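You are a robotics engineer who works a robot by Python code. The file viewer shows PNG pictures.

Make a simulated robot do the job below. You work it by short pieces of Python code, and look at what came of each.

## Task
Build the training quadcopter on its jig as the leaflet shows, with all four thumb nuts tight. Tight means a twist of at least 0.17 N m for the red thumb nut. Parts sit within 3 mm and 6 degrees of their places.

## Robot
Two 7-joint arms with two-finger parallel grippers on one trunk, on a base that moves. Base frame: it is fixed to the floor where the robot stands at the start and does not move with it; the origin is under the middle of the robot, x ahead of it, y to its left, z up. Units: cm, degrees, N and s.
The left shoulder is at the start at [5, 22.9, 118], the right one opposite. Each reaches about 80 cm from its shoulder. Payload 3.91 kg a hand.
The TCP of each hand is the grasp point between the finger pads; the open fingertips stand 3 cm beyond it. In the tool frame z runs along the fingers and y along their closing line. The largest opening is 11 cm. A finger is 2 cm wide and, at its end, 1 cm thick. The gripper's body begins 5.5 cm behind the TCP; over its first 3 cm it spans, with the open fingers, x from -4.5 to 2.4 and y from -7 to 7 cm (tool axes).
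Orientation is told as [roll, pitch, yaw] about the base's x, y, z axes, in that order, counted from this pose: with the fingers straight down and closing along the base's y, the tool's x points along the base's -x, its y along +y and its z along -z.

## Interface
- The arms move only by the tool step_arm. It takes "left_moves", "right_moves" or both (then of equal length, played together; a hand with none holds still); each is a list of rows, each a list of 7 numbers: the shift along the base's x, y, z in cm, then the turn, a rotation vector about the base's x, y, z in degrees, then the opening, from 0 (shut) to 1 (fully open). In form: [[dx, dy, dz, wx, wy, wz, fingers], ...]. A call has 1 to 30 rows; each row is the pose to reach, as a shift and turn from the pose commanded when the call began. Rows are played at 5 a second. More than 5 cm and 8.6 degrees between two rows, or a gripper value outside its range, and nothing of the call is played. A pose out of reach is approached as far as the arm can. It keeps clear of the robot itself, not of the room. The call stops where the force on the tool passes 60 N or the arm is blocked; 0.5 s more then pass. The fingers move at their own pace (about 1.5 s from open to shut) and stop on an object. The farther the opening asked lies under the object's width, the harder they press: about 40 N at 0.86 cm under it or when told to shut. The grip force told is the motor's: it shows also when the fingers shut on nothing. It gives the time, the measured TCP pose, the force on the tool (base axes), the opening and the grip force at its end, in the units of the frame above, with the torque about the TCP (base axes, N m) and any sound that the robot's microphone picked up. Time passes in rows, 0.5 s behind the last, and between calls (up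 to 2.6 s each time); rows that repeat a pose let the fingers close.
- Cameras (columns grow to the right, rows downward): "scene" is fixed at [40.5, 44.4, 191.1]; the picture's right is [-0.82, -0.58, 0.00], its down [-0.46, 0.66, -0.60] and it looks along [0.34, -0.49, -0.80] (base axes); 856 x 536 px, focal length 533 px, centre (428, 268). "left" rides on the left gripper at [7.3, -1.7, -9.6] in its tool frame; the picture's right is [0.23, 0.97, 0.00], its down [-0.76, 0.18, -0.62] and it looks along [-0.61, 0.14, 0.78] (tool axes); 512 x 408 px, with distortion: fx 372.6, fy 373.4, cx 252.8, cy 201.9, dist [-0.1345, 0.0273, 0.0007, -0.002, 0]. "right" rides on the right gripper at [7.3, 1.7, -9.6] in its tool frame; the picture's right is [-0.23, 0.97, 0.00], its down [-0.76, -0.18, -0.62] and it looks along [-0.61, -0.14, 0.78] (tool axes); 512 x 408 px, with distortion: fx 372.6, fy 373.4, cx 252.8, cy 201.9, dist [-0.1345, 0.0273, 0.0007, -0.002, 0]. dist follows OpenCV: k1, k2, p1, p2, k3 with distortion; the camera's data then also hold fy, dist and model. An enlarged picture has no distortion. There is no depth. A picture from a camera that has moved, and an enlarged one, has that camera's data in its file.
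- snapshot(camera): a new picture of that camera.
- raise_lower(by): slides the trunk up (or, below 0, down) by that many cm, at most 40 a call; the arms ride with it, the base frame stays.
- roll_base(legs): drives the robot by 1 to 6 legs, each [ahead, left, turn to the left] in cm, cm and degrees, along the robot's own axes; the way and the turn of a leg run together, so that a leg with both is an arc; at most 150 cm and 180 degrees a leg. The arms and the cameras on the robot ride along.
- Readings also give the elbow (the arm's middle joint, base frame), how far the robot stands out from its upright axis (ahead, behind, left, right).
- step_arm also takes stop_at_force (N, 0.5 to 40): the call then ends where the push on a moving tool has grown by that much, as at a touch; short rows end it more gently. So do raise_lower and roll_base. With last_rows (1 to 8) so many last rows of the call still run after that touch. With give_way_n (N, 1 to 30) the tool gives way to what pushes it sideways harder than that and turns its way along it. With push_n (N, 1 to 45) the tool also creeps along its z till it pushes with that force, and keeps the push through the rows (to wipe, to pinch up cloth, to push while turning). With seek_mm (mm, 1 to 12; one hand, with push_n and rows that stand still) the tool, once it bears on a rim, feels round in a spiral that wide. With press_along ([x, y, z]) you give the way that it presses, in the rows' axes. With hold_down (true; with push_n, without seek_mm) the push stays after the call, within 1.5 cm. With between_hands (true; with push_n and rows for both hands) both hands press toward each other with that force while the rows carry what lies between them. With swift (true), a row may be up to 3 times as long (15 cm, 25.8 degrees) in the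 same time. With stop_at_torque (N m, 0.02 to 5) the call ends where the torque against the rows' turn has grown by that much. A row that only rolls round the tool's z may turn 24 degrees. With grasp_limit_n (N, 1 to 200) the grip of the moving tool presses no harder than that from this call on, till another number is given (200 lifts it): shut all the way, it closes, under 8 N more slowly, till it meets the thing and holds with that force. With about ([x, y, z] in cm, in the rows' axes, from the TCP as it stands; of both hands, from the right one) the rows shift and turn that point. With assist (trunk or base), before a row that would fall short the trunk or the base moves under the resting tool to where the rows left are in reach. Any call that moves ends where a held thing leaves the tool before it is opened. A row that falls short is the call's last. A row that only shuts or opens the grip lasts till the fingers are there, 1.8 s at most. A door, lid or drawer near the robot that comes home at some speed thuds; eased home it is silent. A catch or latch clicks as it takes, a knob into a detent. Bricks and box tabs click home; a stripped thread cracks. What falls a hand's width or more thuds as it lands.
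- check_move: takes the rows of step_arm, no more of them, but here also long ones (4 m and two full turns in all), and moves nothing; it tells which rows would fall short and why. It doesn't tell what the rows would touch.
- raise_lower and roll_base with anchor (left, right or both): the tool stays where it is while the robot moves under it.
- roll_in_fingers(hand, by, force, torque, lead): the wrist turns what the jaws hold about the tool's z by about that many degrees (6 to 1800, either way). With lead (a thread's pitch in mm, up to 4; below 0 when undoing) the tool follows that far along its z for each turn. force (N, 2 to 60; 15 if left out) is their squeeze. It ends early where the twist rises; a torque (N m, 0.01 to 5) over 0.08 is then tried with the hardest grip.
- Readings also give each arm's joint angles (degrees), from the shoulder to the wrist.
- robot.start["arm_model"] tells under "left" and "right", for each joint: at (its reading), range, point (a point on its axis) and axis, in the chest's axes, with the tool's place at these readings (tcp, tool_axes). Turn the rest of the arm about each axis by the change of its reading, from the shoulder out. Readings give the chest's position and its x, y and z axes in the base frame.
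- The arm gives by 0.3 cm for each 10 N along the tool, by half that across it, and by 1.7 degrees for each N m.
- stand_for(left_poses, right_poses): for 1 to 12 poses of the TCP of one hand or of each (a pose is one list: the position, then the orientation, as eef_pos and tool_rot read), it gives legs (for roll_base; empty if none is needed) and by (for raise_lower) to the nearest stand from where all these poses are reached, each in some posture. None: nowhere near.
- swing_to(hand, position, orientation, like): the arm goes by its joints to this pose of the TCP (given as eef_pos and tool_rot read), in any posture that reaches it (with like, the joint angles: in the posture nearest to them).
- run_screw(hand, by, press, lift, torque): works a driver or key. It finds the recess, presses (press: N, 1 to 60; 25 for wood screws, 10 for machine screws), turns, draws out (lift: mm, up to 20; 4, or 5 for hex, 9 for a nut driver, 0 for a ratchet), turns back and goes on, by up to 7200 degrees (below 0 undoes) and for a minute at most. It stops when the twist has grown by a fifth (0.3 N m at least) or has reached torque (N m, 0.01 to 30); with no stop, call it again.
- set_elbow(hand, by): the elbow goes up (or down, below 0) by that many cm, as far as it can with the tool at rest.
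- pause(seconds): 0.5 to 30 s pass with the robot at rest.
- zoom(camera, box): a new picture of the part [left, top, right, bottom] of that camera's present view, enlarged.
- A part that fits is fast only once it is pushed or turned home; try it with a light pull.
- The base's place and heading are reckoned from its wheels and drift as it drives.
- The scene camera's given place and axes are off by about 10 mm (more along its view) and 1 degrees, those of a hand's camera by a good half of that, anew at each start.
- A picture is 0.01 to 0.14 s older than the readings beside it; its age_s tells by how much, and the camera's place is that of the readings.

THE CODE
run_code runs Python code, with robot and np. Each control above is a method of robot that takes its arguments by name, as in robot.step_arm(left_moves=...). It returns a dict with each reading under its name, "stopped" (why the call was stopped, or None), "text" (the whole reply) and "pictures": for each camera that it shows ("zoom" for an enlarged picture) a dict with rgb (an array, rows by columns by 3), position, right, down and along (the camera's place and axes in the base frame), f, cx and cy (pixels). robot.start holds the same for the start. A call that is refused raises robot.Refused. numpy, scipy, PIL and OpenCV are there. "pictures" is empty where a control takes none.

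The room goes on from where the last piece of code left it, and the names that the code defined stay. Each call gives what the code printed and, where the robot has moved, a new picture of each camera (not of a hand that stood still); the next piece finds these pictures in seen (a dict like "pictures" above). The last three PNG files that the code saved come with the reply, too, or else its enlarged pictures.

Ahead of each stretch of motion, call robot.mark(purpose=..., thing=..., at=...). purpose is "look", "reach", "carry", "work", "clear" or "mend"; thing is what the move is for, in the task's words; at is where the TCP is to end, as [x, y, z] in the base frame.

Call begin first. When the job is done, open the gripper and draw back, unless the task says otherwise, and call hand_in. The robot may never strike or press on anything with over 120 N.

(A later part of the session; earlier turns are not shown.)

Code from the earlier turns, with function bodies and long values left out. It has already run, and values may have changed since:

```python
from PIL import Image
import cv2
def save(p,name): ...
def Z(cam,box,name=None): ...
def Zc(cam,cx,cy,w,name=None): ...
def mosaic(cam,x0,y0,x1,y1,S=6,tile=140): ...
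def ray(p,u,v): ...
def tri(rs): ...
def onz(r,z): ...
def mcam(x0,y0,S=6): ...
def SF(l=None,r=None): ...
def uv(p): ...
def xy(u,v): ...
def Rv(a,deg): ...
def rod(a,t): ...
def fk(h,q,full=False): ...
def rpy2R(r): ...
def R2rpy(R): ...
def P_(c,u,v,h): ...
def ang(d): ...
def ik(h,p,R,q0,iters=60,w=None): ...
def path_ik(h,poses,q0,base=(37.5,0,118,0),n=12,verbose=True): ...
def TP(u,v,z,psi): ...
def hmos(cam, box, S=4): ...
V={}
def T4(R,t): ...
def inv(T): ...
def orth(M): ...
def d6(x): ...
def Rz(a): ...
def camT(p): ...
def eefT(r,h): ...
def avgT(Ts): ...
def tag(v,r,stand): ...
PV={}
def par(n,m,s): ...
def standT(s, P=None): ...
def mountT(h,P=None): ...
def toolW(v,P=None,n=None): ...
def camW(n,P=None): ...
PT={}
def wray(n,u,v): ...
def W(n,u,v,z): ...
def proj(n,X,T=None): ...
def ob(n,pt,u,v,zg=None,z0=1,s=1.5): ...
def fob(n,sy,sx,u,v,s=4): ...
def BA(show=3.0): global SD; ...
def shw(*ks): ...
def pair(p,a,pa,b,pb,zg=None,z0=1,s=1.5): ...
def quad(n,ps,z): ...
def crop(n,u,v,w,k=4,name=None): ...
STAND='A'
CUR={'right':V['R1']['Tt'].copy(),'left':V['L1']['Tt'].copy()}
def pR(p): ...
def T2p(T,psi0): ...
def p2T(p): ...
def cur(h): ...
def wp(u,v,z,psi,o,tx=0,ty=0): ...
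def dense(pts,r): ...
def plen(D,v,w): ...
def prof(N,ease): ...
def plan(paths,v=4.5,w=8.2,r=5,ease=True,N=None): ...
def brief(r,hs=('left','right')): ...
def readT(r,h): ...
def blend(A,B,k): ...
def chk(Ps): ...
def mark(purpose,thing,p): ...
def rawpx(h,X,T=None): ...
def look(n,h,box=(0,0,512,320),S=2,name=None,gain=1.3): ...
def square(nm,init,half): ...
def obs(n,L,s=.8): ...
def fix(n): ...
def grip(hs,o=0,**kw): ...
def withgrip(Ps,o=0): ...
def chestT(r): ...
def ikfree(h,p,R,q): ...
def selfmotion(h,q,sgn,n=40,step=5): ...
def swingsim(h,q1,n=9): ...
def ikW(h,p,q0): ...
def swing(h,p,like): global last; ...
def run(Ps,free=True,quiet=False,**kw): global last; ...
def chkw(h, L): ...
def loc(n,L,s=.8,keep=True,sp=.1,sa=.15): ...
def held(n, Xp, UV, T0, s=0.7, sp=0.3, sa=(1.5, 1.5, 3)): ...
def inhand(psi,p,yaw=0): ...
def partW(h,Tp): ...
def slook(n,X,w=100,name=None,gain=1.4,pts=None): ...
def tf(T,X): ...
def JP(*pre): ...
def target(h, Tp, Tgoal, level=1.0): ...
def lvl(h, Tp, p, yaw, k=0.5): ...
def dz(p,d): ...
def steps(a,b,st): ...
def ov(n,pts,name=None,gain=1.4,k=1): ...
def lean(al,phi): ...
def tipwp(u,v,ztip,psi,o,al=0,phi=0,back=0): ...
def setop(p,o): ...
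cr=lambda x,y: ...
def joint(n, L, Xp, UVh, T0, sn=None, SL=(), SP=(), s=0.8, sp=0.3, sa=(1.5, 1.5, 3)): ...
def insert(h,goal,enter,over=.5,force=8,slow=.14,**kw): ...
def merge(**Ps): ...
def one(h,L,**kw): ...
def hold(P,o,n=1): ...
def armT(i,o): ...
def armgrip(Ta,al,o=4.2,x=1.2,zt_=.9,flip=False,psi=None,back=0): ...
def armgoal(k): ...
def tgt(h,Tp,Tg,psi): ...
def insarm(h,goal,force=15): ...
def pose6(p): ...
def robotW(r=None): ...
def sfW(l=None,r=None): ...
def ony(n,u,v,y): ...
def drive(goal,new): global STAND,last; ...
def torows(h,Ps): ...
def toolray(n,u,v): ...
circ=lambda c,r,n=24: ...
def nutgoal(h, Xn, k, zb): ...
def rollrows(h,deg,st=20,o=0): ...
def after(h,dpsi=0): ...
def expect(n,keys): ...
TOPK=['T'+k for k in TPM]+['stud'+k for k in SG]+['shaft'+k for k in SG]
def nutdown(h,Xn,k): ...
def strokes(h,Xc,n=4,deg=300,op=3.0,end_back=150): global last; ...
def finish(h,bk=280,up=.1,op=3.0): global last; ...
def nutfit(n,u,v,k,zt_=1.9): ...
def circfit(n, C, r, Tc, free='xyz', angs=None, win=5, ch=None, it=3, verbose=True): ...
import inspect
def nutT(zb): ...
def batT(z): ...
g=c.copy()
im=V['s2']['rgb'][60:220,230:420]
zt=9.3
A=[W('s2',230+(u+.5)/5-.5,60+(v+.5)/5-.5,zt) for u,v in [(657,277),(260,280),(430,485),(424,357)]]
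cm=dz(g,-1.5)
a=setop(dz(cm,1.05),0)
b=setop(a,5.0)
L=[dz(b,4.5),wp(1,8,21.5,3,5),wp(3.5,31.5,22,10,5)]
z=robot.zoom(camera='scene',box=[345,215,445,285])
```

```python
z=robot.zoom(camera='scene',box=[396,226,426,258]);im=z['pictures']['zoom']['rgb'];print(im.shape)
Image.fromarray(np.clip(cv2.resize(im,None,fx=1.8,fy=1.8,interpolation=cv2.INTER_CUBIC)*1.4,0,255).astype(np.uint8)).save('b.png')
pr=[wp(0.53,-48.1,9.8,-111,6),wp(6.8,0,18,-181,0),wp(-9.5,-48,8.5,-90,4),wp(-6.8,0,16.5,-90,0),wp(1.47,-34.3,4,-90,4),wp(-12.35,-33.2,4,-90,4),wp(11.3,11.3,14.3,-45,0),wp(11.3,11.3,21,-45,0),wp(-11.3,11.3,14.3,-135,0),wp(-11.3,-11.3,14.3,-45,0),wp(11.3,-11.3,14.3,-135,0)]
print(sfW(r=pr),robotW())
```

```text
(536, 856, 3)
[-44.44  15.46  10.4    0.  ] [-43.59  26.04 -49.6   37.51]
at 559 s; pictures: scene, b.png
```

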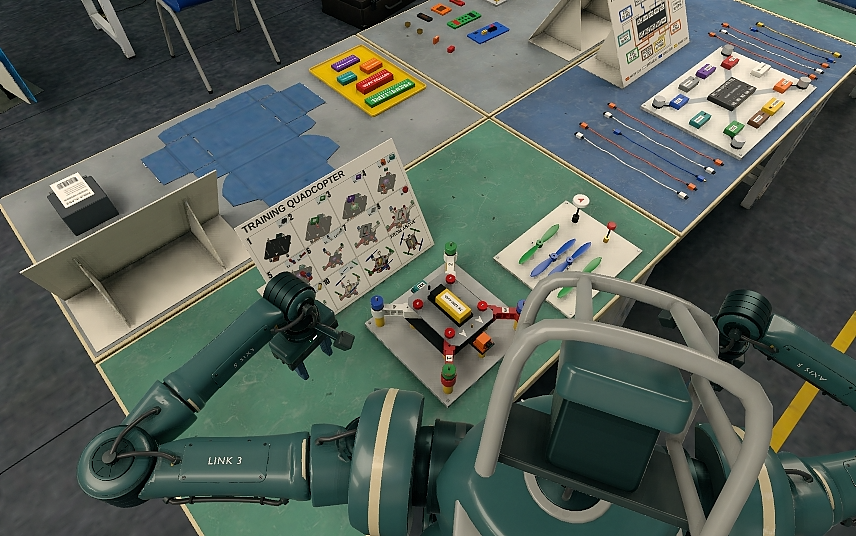

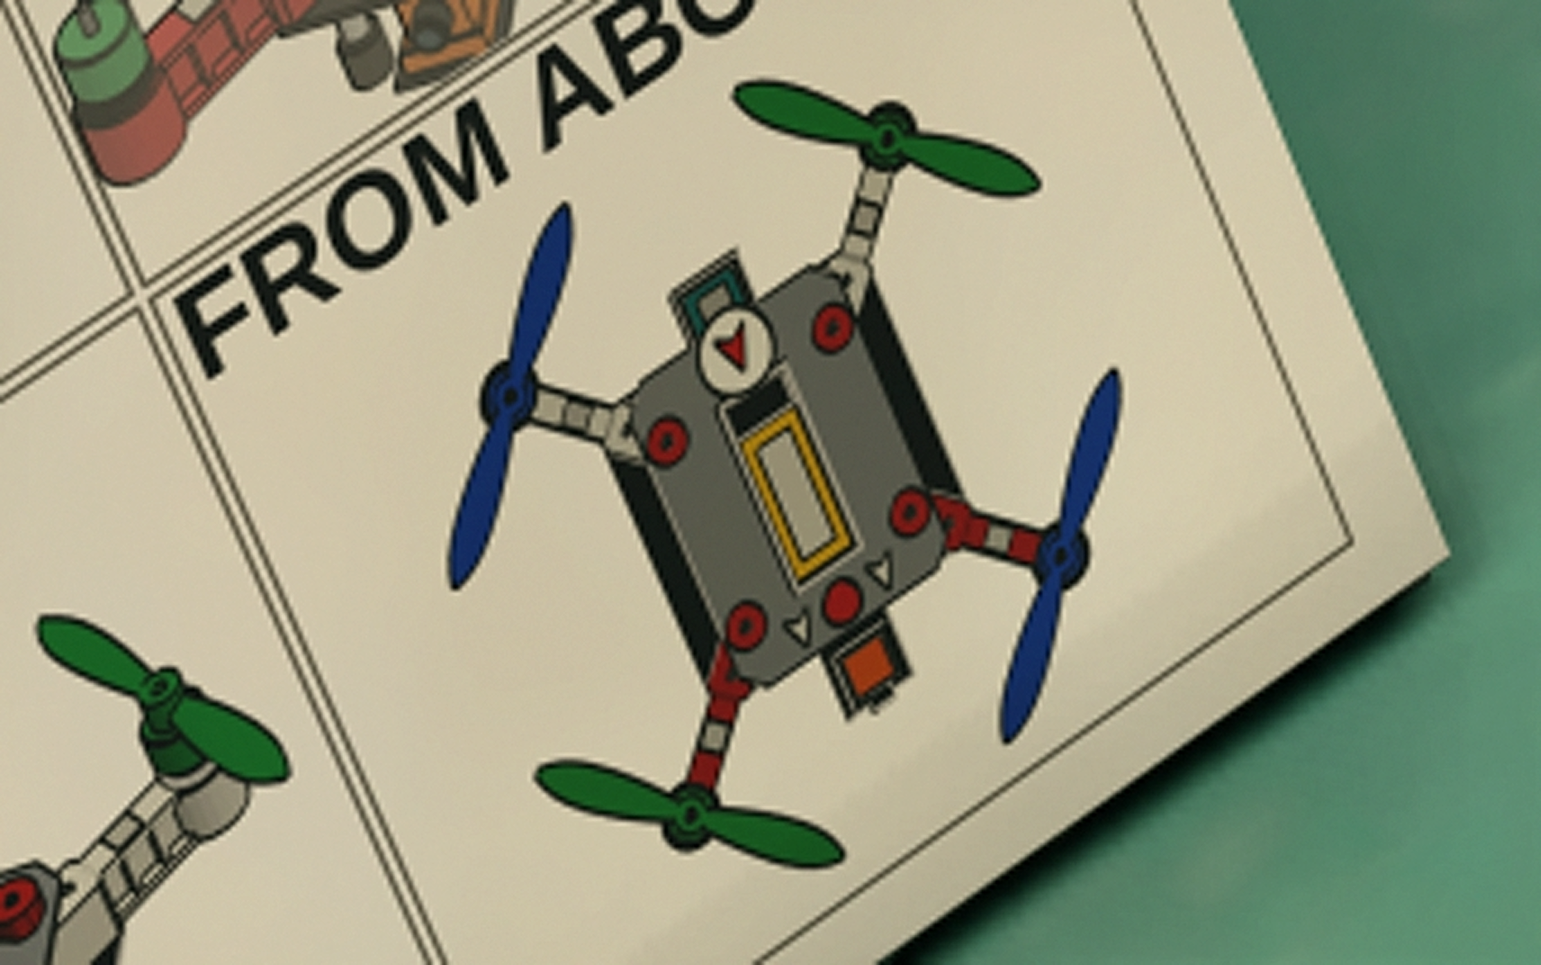

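```python
mark('reach','GPS mast',wp(-10.85,-19.8,22,-104,4.5))
drive([-40.5,9,-5],'E')
v=look('R25','right',S=2.5,name='a.png',gain=1.2)
expect('R25',['bbFL','bbFR','bbNR','pg1','pb1','pb2','pg2','boltNR','boltFR','shaftNR'])
print(proj('R25',np.array([[-9.53,-48.07,7.19],[.53,-48.1,8.6]])))
```

```text
leg [ 10.83 -14.08] 44.6
t 561.8 stopped None
 l [-10.46  45.73  22.16  53.55  -0.46   0.22] F[ 0.8 -0.1  0.1] M[ 0.02 -0.01  0.02] w 5.08 g 0 q[ 68 105 -63 134 -82  90 -90]
 r [ -12.77  -21.6    22.01 -107.95    0.06   -0.13] F[ 0.1  0.8 -0.2] M[-0.02 -0.04  0.05] w 4.44 g 0 q[ 79  76 -69 137 -85  99 -17] chest z 119.3
 stops so far: 1
robot [-40.51   8.9   -5.8   37.45]
R25 (899, 1430, 3)
[('bbNR', 956, 754), ('pg1', 1311, 272), ('pb1', 1132, 332), ('pb2', 1049, 426), ('pg2', 894, 444)]
[[1139.29  761.08]
 [1450.57  694.72]]
at 562 s; pictures: scene, right, left, a.png
```

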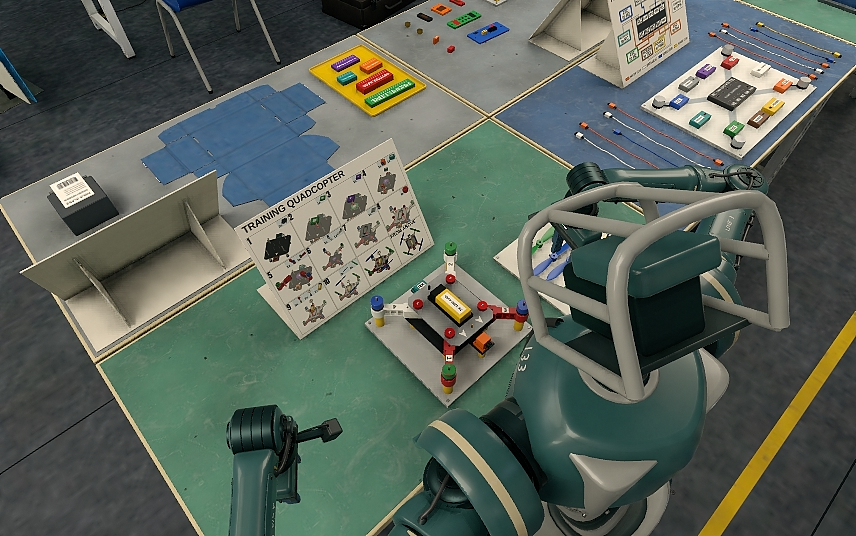

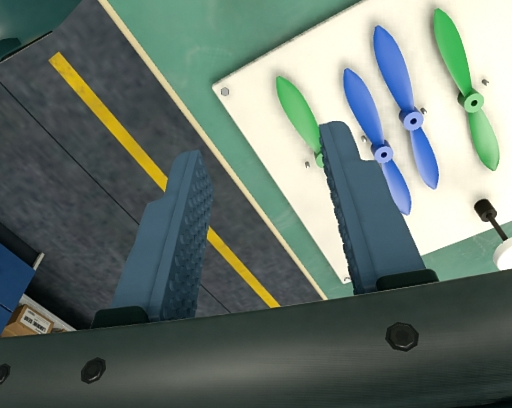

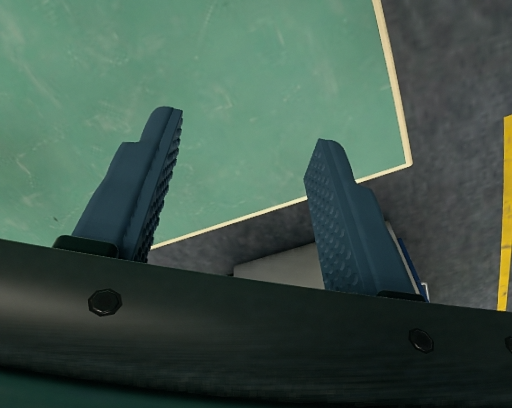

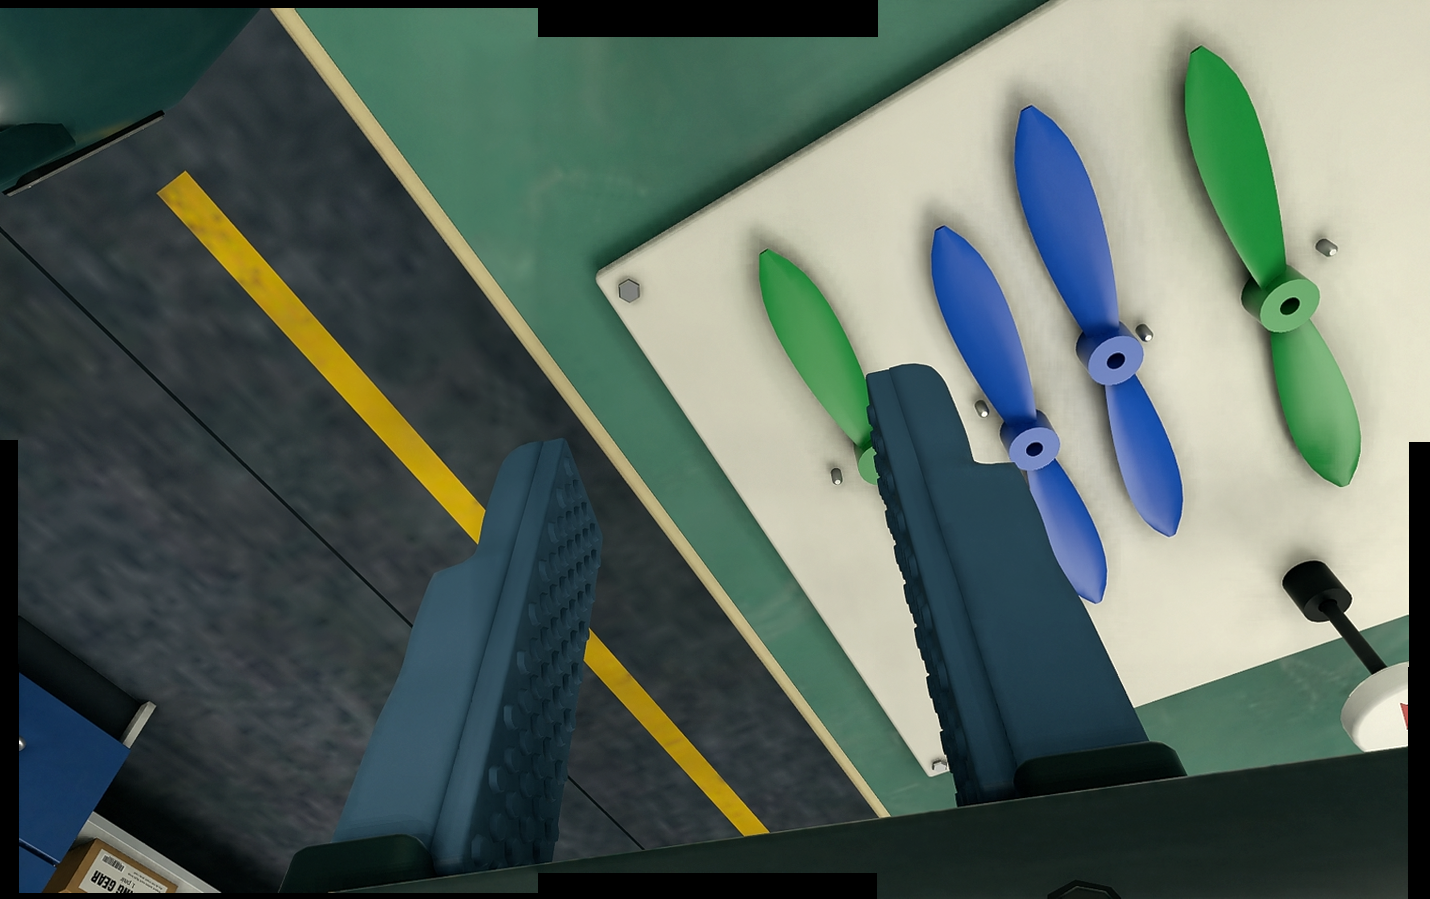

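```python
X0=np.array([-17.16,-23.39,.95]);PT['bbNL']=lambda PV:np.array([PT['bbNR'](PV)[0],PT['bbFL'](PV)[1],PT['bbNR'](PV)[2]])
obs('R25',[('pg1',1290,306),('pb1',1116,360),('pb2',1034,449),('bbNR',939,765),('bbNL',629,291)],s=1.0)
BA();print(PV['dstE'],PV['dstD'],PV['dvR25']);fix('R25')
expect('R25',['bbNL','bbNR','pg1','pb1','pb2','pg2'])
```

```text
rms 0.5581480272720819 fing 2.9356203007148545
[1.54 0.35 1.2 ] [1.73 1.2  2.37] [ 0.   -0.   -0.06 -0.   -0.05 -0.02]
fix right [ -12.28  -20.96   22.07 -106.75   -0.     -0.12    4.5 ]
[('bbNL', 629, 291), ('bbNR', 939, 766), ('pg1', 1290, 306), ('pb1', 1116, 360), ('pb2', 1034, 449), ('pg2', 883, 464)]
at 562 s; pictures: none, as the robot has not moved
```

```python
pre=wp(.53,-48.1,13.3,-109.5,6.4);mark('reach','GPS mast',dz(pre,-4))
L=[wp(-1.5,-44,18,-109,6.4),pre];chkw('right',L+[dz(pre,-4.3)])
run(plan({'right':L},r=4))
v=look('R26','right',S=2.5,name='a.png',gain=1.1)
expect('R26',['bbFR','bbNR']);print(proj('R26',np.array([[.53,-48.1,.8],[.53,-48.1,8.6]])))
```

```text
right 3 rows: every row is in reach
  right read-pred [0.14 0.07 0.13] 0.22 deg
t 564.3 stopped None
 r [   0.67  -48.03   13.43 -109.48   -0.16    0.16] F[ 0.4  0.8 -0.1] M[-0.01  0.01  0.04] w 6.43 g 0 q[ 70  72 -72  74 -96  87 -74] chest z 119.6
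 right joints allow a turn about the tool's z of: [240.0, -90.0]
 stops so far: 1
R26 (899, 1430, 3)
[('bbFR', 1001, 244), ('bbNR', 309, 640)]
[[718.25 246.18]
 [720.16 409.71]]
at 564 s; pictures: scene, right, a.png
```

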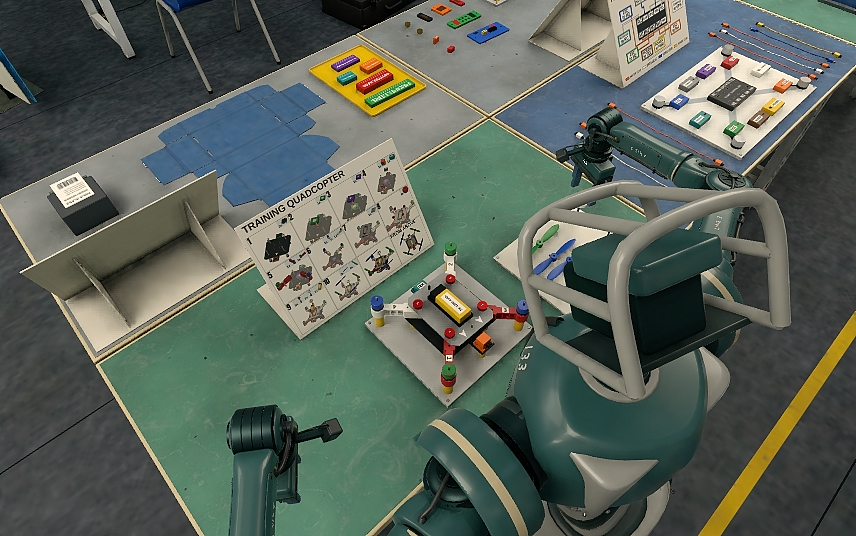

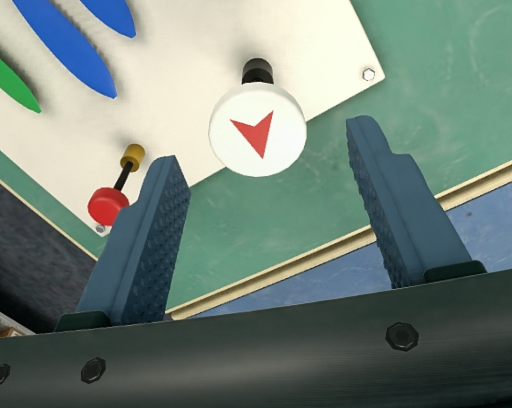

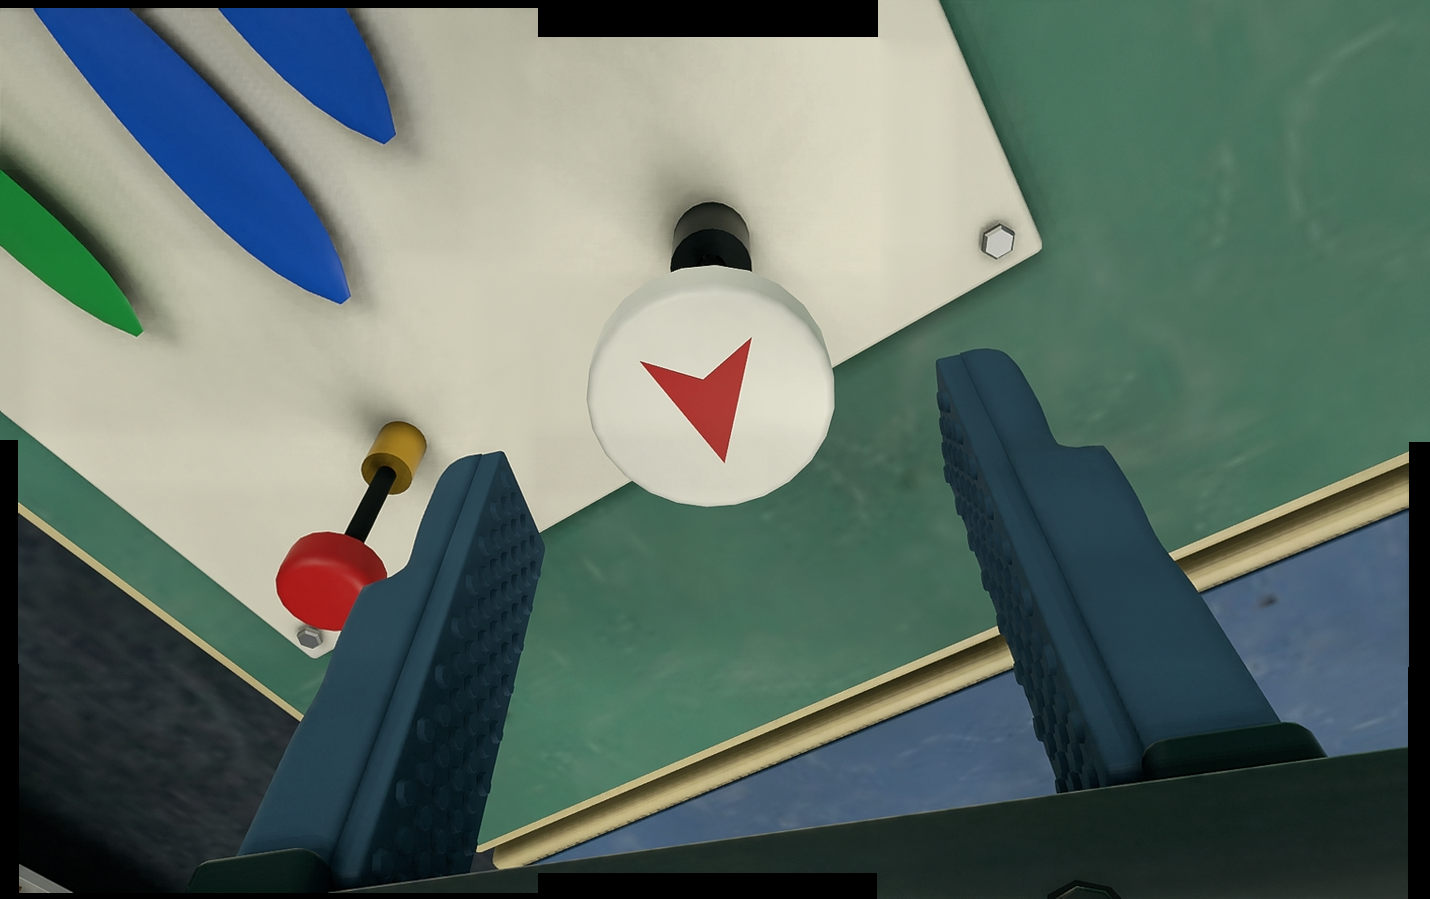

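```python
V['sG']=V['s2']
obs('R26',[('bbFR',997.5,241.5),('bbNR',309,637.5)],s=1.0)
for k,a,b in [('gT',(724.5,463),(361.0,115.0)),('gR',(752,337.5),(281.6,115.6)),('gL',(640,361),(315.6,156.6)),('gN',(703.5,379),(314.4,131))]:
    pair(k,'R26',a,'sG',b,zg='gps',z0=8.6,s=1.0)
obs('sG',[('bbFR',203.5,152)],s=1.0)
BA();fix('R26');G={k:PT[k](PV) for k in ['gT','gR','gL','gN']};print(G,PV['dstE'],PV['dvR26'])
hd=ang((G['gT']-(G['gR']+G['gL'])/2)[:2]);print('heading',hd,ang((G['gR']-G['gL'])[:2])-90)
zt=G['gT'][2]
x=circfit('R26',[.4,-48,zt-.15],2.2,camW('R26'),free='xyr',angs=np.r_[165:335:4],win=8)
x=circfit('R26',[x[0],x[1],zt-1],x[3],camW('R26'),free='z',angs=np.r_[25:60:3,85:115:3],win=10)
y=circfit('R26',[x[0],x[1],.7],1.0,camW('R26'),free='zr',angs=np.r_[-10:150:4],win=8)
print('antenna',tri([wray('sG',549,450),wray('R9',839,526),wray('R26',386.5,473.5)]),tri([wray('sG',591,340),wray('R9',840,640),wray('R26',327,594)]))
im=ov('R26',circ([x[0],x[1],zt],x[3])+circ(x[:3],x[3])+circ(y[:3],y[3])+[[x[0],x[1],zt]],k=3,gain=1.2);Image.fromarray(im[170*3:530*3,560*3:860*3]).save('a.png')
```

```text
rms 0.5517902949421004 fing 2.929067646179502
fix right [   0.67  -48.13   13.47 -109.54   -0.13    0.09    6.4 ]
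{'gT': array([  0.09, -49.05,   8.78]), 'gR': array([  1.71, -47.31,   8.78]), 'gL': array([ -0.03, -46.67,   8.78]), 'gN': array([  0.66, -47.5 ,   8.78])} [1.51 0.4  1.22] [-0.02  0.02 -0.08  0.01 -0.01  0.01]
heading -110.0 -110.1
R26 [0.454, -48.02, 8.627, 2.074] n 43 med 0.17
R26 [0.454, -48.02, 7.779, 2.074] n 20 med 0.15
R26 [0.454, -48.02, 0.728, 0.903] n 40 med 0.14
antenna (array([ -9.58, -48.03,   2.3 ]), array([0.03, 0.02, 0.01])) (array([ -9.52, -48.05,   7.19]), array([0.03, 0.04, 0.02]))
at 564 s; pictures: a.png
```

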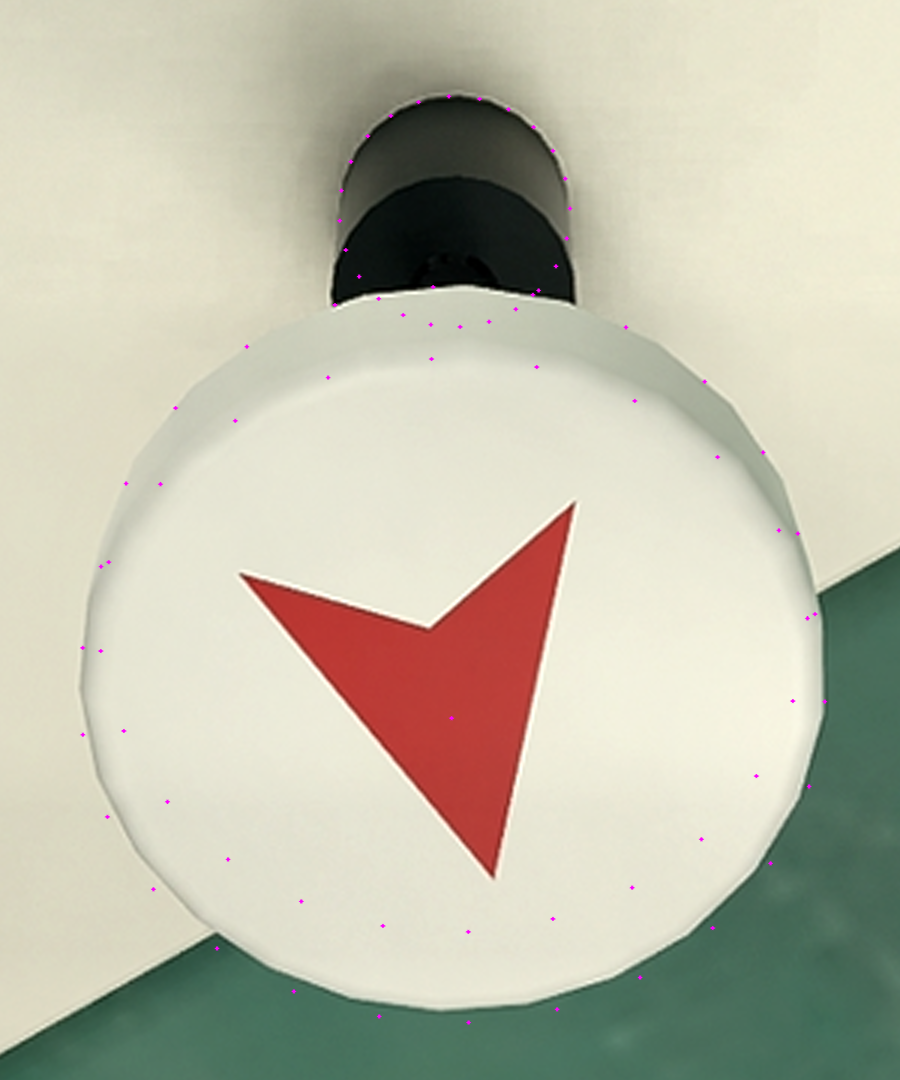

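```python
Tg=T4(Rz(-110.05),[.46,-48.02,.7]);GP=np.array([[1.1,0,8.08],[-1.1,.925,8.08],[-1.1,-.925,8.08],[-.55,0,8.08]]);print(tf(Tg,GP))
g=wp(.46,-48.02,9.2,-110.05,6.4);mark('reach','GPS mast',g)
run({'right':hold(one('right',[g],v=1.6),0)})
TpG=inv(inv(standT(STAND))@CUR['right'])@Tg;print(TpG[:3,3])
v=look('R27','right',S=2.5,name='a.png',gain=1.1);expect('R27',['bbFR','bbNR','gT','gR','gL','gN'])
```

```text
[[  0.08 -49.05   8.78]
 [  1.71 -47.3    8.78]
 [ -0.03 -46.67   8.78]
 [  0.65 -47.5    8.78]]
  right read-pred [-0.16  0.25 -0.22] 0.32 deg
t 566.7 stopped None
 r [   0.3   -47.77    8.98 -110.2     0.12   -0.26] F[-0.2 -0.5  0.4] M[-0.03 -0.02 -0.03] w 3.98 g 39 q[ 65  72 -74  73 -95  80 -74] chest z 119.6
 right joints allow a turn about the tool's z of: [240.0, -90.0]
 stops so far: 1
[0.  0.  8.5]
R27 (899, 1430, 3)
[('bbFR', 1068, 320), ('bbNR', 274, 750), ('gT', 753, 635), ('gR', 790, 494), ('gL', 645, 522), ('gN', 727, 542)]
at 567 s; pictures: scene, right, a.png
```

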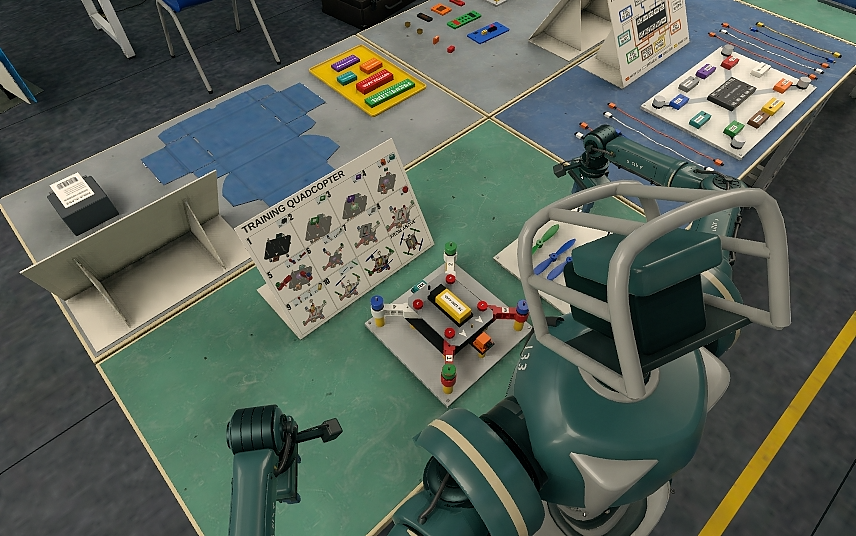

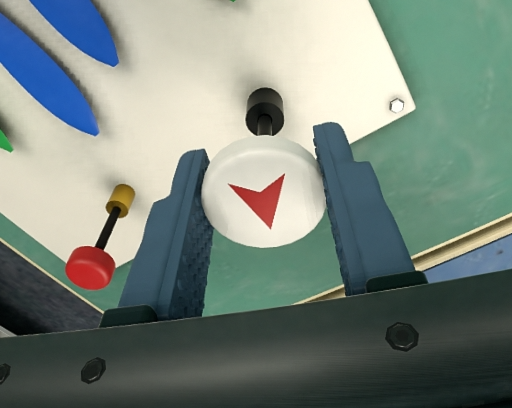

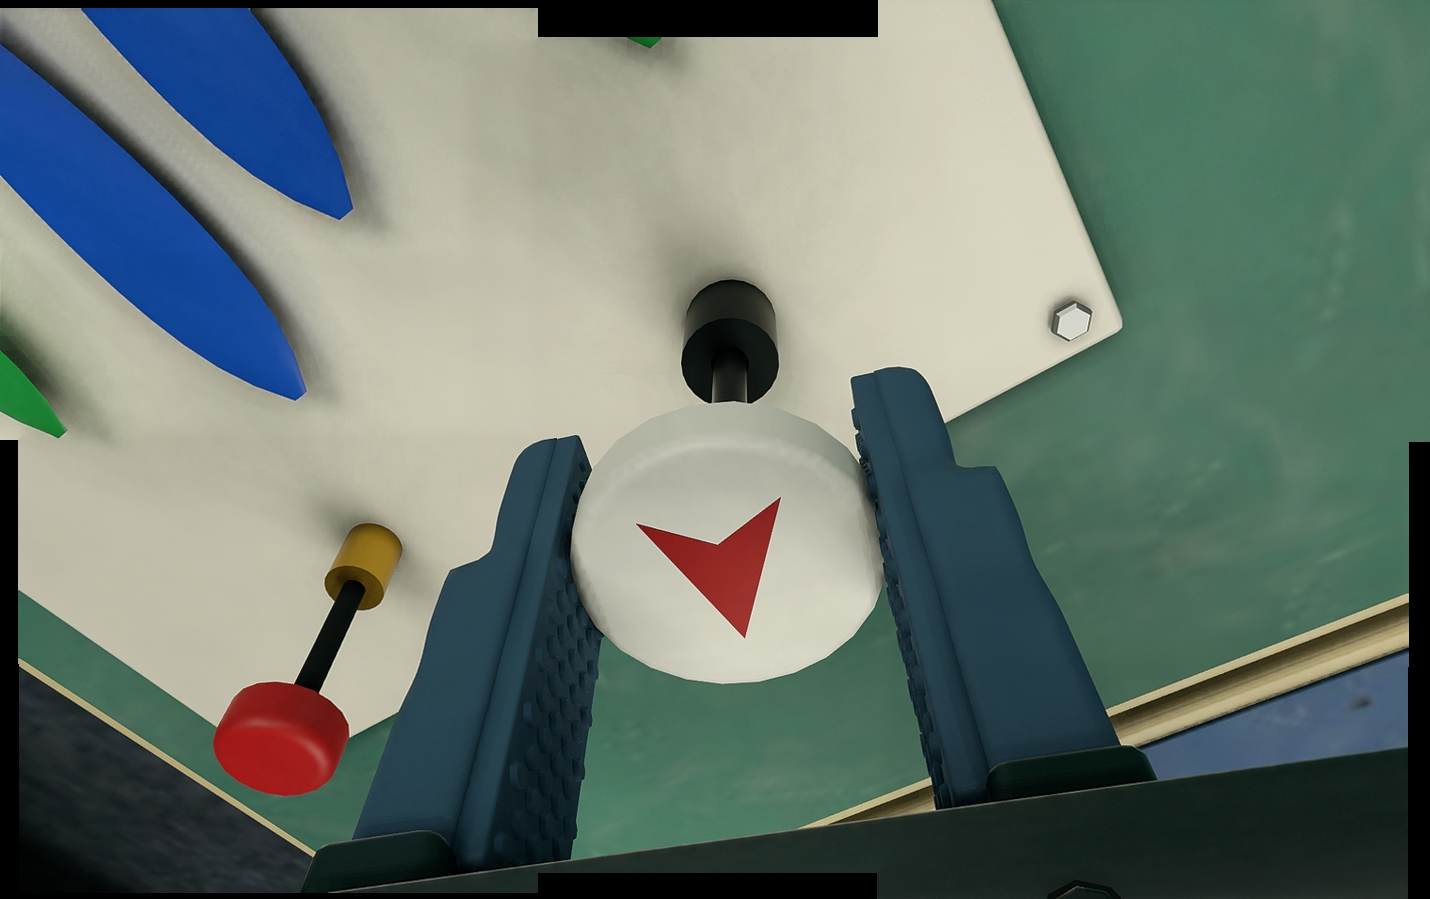

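```python
TpG=held('R27',GP,[(745,638),(781,497),(636,523.5),(718,544.5)],TpG,sa=(.7,.7,2))
def gpsT(z): return tgt('right',TpG,T4(Rz(180),[6.8,0,z]),-180)
c=cur('right');g=gpsT(11.1);print(g)
mark('carry','GPS mast',gpsT(8.9))
lift=np.array([dz(c,d) for d in (.25,.7,1.5,2.8)])
L=[dz(c,6),wp(2.5,-32,21.5,-135,0),wp(6.5,-5,22,-176,0),dz(g,1.5),g]
chkw('right',L+[gpsT(8.3)])
C0=CUR['right'].copy();CUR['right']=standT(STAND)@p2T(lift[-1]);P=plan({'right':L},r=4)['right'];CUR['right']=C0
P=np.vstack([lift,P]);print(np.round(P,1))
run({'right':P})
v=look('R28','right',S=2.5,name='a.png',gain=1.4)
expect('R28',TOPK+['boltFR','boltFL','boltNL','boltNR','rxp0','rxp1','rxp2','rxp3','pinF'])
```

```text
held d [ 0.1   0.05  0.12  0.55 -0.11  0.03] +- [0.09 0.07 0.05 0.52 0.44 0.28] res [[-0.3, -0.2], [0.3, -0.5], [0.2, 0.3], [-0.2, 0.4]]
[   6.88   -0.03   19.48 -180.03    0.55   -0.11    0.  ]
right 6 rows: every row is in reach
[[   0.5  -48.     9.5 -110.     0.     0.     0. ]
 [   0.5  -48.     9.9 -110.     0.     0.     0. ]
 [   0.5  -48.    10.7 -110.     0.     0.     0. ]
 [   0.5  -48.    12.  -110.     0.     0.     0. ]
 [   0.5  -47.6   14.1 -110.7    0.     0.     0. ]
 [   0.9  -44.4   16.6 -115.7    0.     0.     0. ]
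 [   1.4  -40.4   18.2 -121.9    0.     0.     0. ]
 [   1.9  -36.5   19.7 -128.     0.     0.     0. ]
 [   2.5  -32.5   21.  -134.2    0.     0.     0. ]
 [   3.   -28.3   21.6 -140.6    0.     0.     0. ]
 [   3.7  -24.1   21.6 -147.     0.     0.     0. ]
 [   4.3  -19.9   21.7 -153.4    0.     0.     0. ]
 [   4.9  -15.7   21.8 -159.8    0.     0.     0. ]
 [   5.5  -11.5   21.9 -166.2    0.     0.     0. ]
 [   6.2   -7.2   21.9 -172.5    0.    -0.     0. ]
 [   6.6   -3.    21.6 -177.6    0.2   -0.     0. ]
 [   6.8   -0.5   20.6 -179.7    0.5   -0.1    0. ]
 [   6.9   -0.    19.5 -180.     0.5   -0.1    0. ]]
  right read-pred [-0.42 -0.12 -0.06] 0.45 deg
t 570.7 stopped None
 r [   6.46   -0.15   19.42 -179.7     0.5    -0.4 ] F[ 0.7  0.4 -0.5] M[ 0.   -0.02 -0.01] w 3.97 g 39 q[ 82  21 -79  90 -97  98  62] chest z 119.6
 right joints allow a turn about the tool's z of: [110.0, -230.0]
 stops so far: 1
R28 (899, 1430, 3)
[('Tc0', 715, 388), ('Tc1', 732, 384), ('Tc2', 741, 421), ('Tc3', 724, 424), ('Tc4', 766, 378), ('Tc5', 783, 374), ('Tc6', 790, 412), ('Tc7', 774, 415), ('TtL', 743, 732), ('TtR', 905, 710), ('TwLo', 707, 696), ('TwRo', 925, 664), ('TwLi', 756, 689), ('TwRi', 873, 672), ('TnL', 735, 703), ('TnR', 900, 679), ('ThFL', 533, 388), ('ThFR', 966, 300), ('ThNL', 644, 683), ('ThNR', 985, 632), ('studFL', 520, 424), ('studFR', 977, 329), ('studNL', 641, 723), ('studNR', 997, 670), ('shaftFL', 51, 235), ('shaftNR', 1246, 830), ('boltFL', 181, 44), ('boltNL', 526, 716), ('boltNR', 1168, 618), ('rxp0', 641, 112), ('rxp1', 727, 89), ('rxp2', 739, 149), ('rxp3', 657, 171), ('pinF', 821, 726)]
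at 571 s; pictures: scene, right, a.png
```

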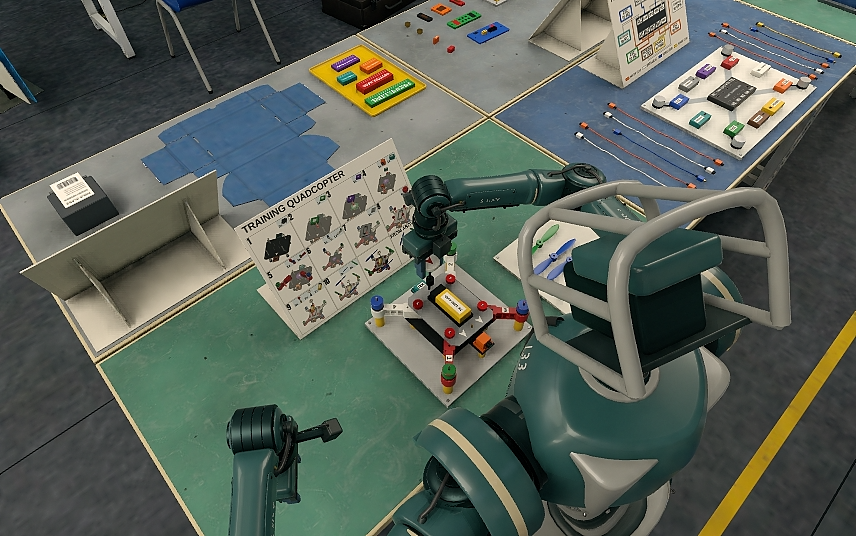

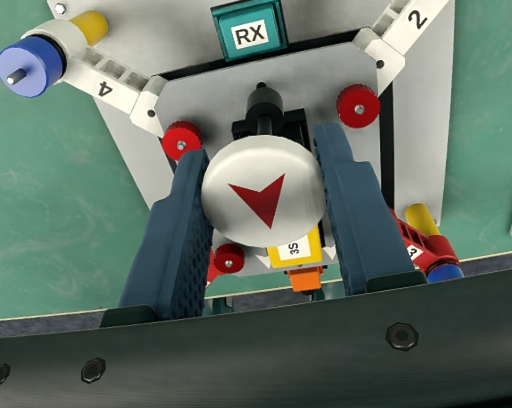

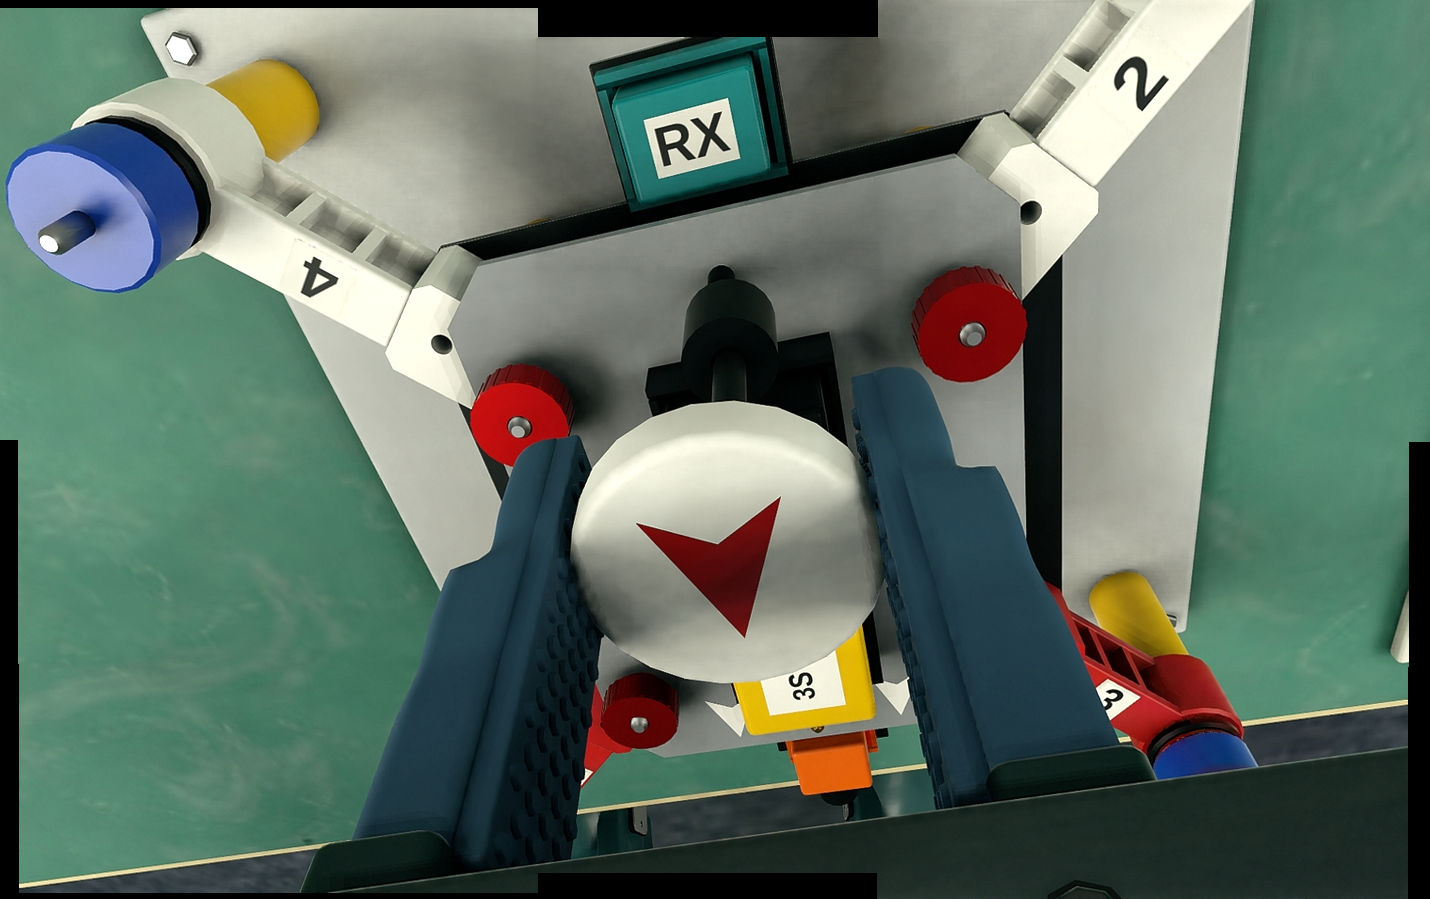

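```python
obs('R28',[('studFL',519,430),('studFR',973,338),('studNL',639,727),('shaftFL',49,242),('boltFL',180,48),('TtL',741,737),('TtR',901,715)],s=1.0)
BA();fix('R28');print(PV['dstE'],PV['dvR28'])
T=partW('right',TpG)
v=look('R29','right',box=(220,70,310,150),S=6);v['Tt']=V['R28']['Tt'];PV['dvR29']=PV['dvR28']
Tc=camW('R29')
y=circfit('R29',T[:3,3],.9,Tc,free='xy',angs=np.r_[-85:-25:3,25:85:3],win=10)
p=circfit('R29',[6.8,0,8.9],.3,Tc,free='xyr',angs=np.r_[-85:85:6],win=10)
im=ov('R29',circ(y[:3],.9)+circ(y[:3]+[0,0,1.8],.9)+circ(p[:3],p[3],12),k=2,gain=2.5);Image.fromarray(im).save('a.png')
slook('s1',[6.8,0,11],40,'b.png',gain=2.2,pts=circ(y[:3],.9,12)+circ([6.8,0,8.9],.3,8)+[[5,5,10.45],[5,-5,10.45]])
```

```text
rms 0.5532510905337541 fing 3.007811255805329
fix right [   6.74   -0.17   19.36 -179.68    0.55   -0.28    0.  ]
[1.47 0.44 1.22] [ 0.07  0.04  0.05  0.01 -0.02 -0.14]
part at [ 6.68 -0.14 10.98] rpy [   0.      0.17 -179.65]
R29 (497, 558, 3)
R29 [6.653, -0.203, 10.977, 0.9] n 40 med 0.17
R29 [6.799, -0.051, 8.9, 0.295] n 29 med 0.17
at 571 s; pictures: a.png, b.png
```

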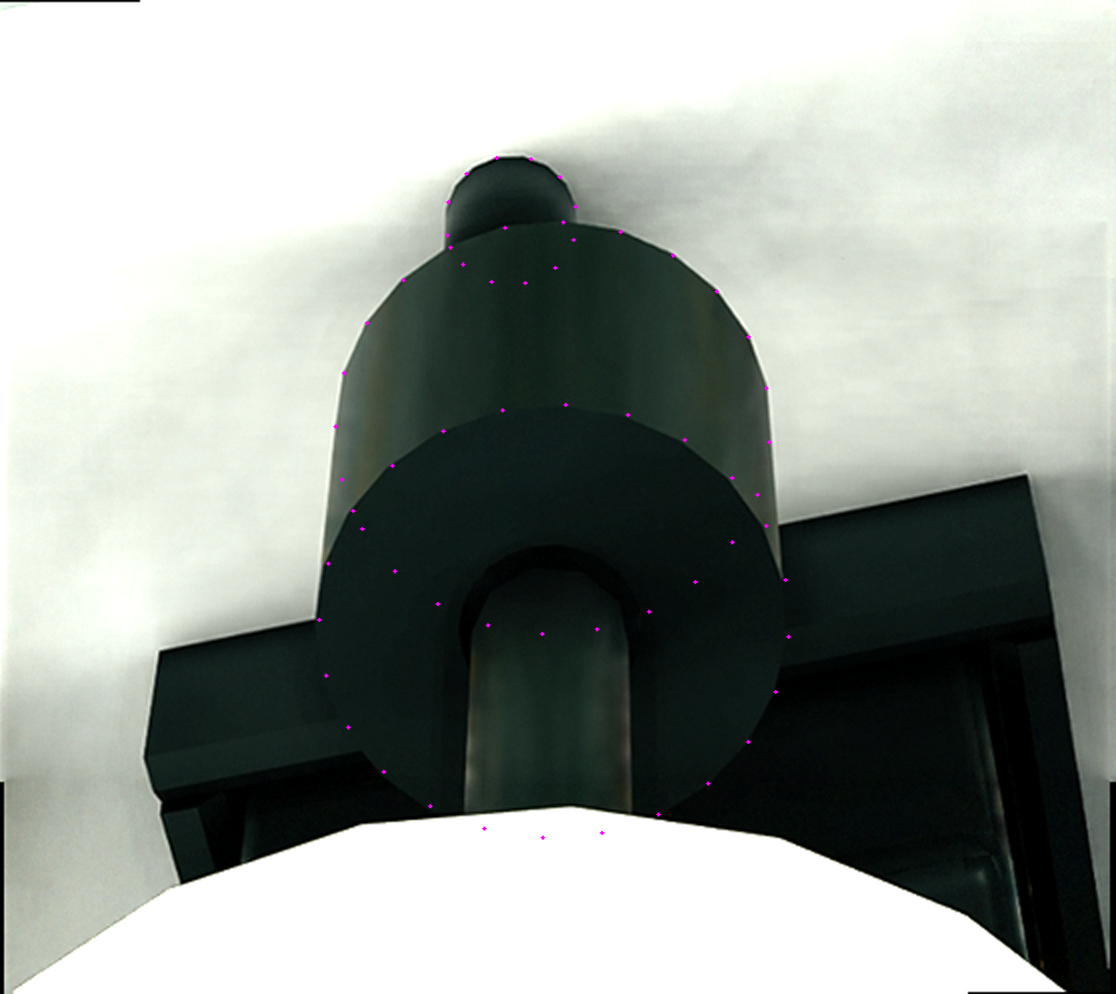

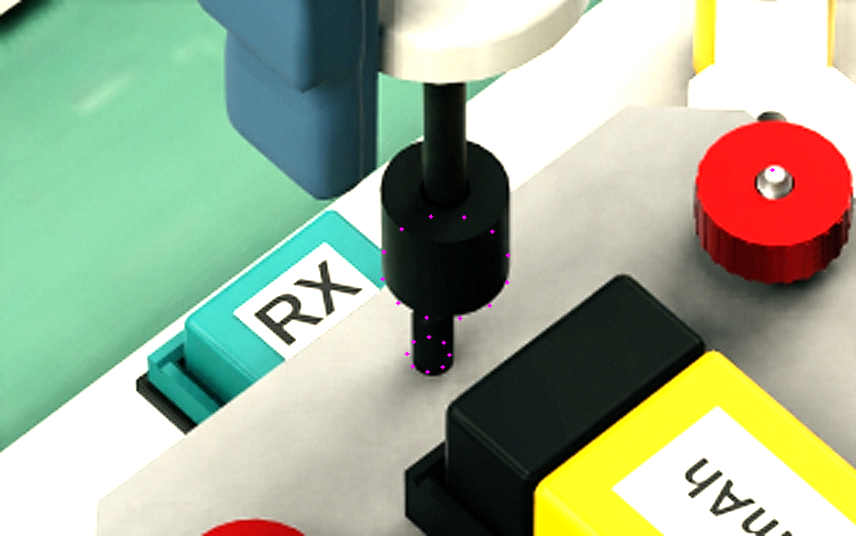

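```python
c=cur('right');Tw=inv(standT(STAND))@CUR['right'];Tn=T.copy();Tn[:3,3]=[6.689,-.203,11.05];TpG=inv(Tw)@Tn
goal=c.copy();goal[:3]+=np.array([6.8,-.05,8.9])-Tn[:3,3];goal[3]-=.2;mark('carry','GPS mast',goal)
insert('right',goal,1.15,over=.5,force=6);T=partW('right',TpG)
v=look('R30','right',box=(220,70,310,150),S=6,name='a.png',gain=2.5)
slook('s1',[6.8,0,11],40,'b.png',gain=2.2,pts=circ([6.8,0,8.9],.9,12))
```

```text
17 rows; goal [   6.85   -0.02   17.21 -179.88    0.55   -0.28    0.  ]
  right read-pred [-0.07 -0.04  0.45] 0.68 deg
t 574.5 stopped stopped in row 16 (right hand): the force on the tool changed by as much as was asked; the commanded pose now lies on the row's line, as far along as the tool got
 r [   6.78   -0.06   17.16 -180.1     1.1    -0.6 ] F[-2.7 -3.3  0.8] M[-0.01  0.05  0.  ] w 3.97 g 39 q[ 80  21 -80  89 -99  96  62] chest z 119.6
 right joints allow a turn about the tool's z of: [110.0, -230.0]
 heard: snap
 stops so far: 1
 stopped in row 16 (right hand): the force on the tool changed by as much as was asked; the commanded pose now lies on the row's line, as far along as the tool got
part at [ 6.78 -0.01  8.85] rpy [ -0.55   0.49 179.93]
R30 (497, 558, 3)
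at 574 s; pictures: scene, right, a.png, b.png
```

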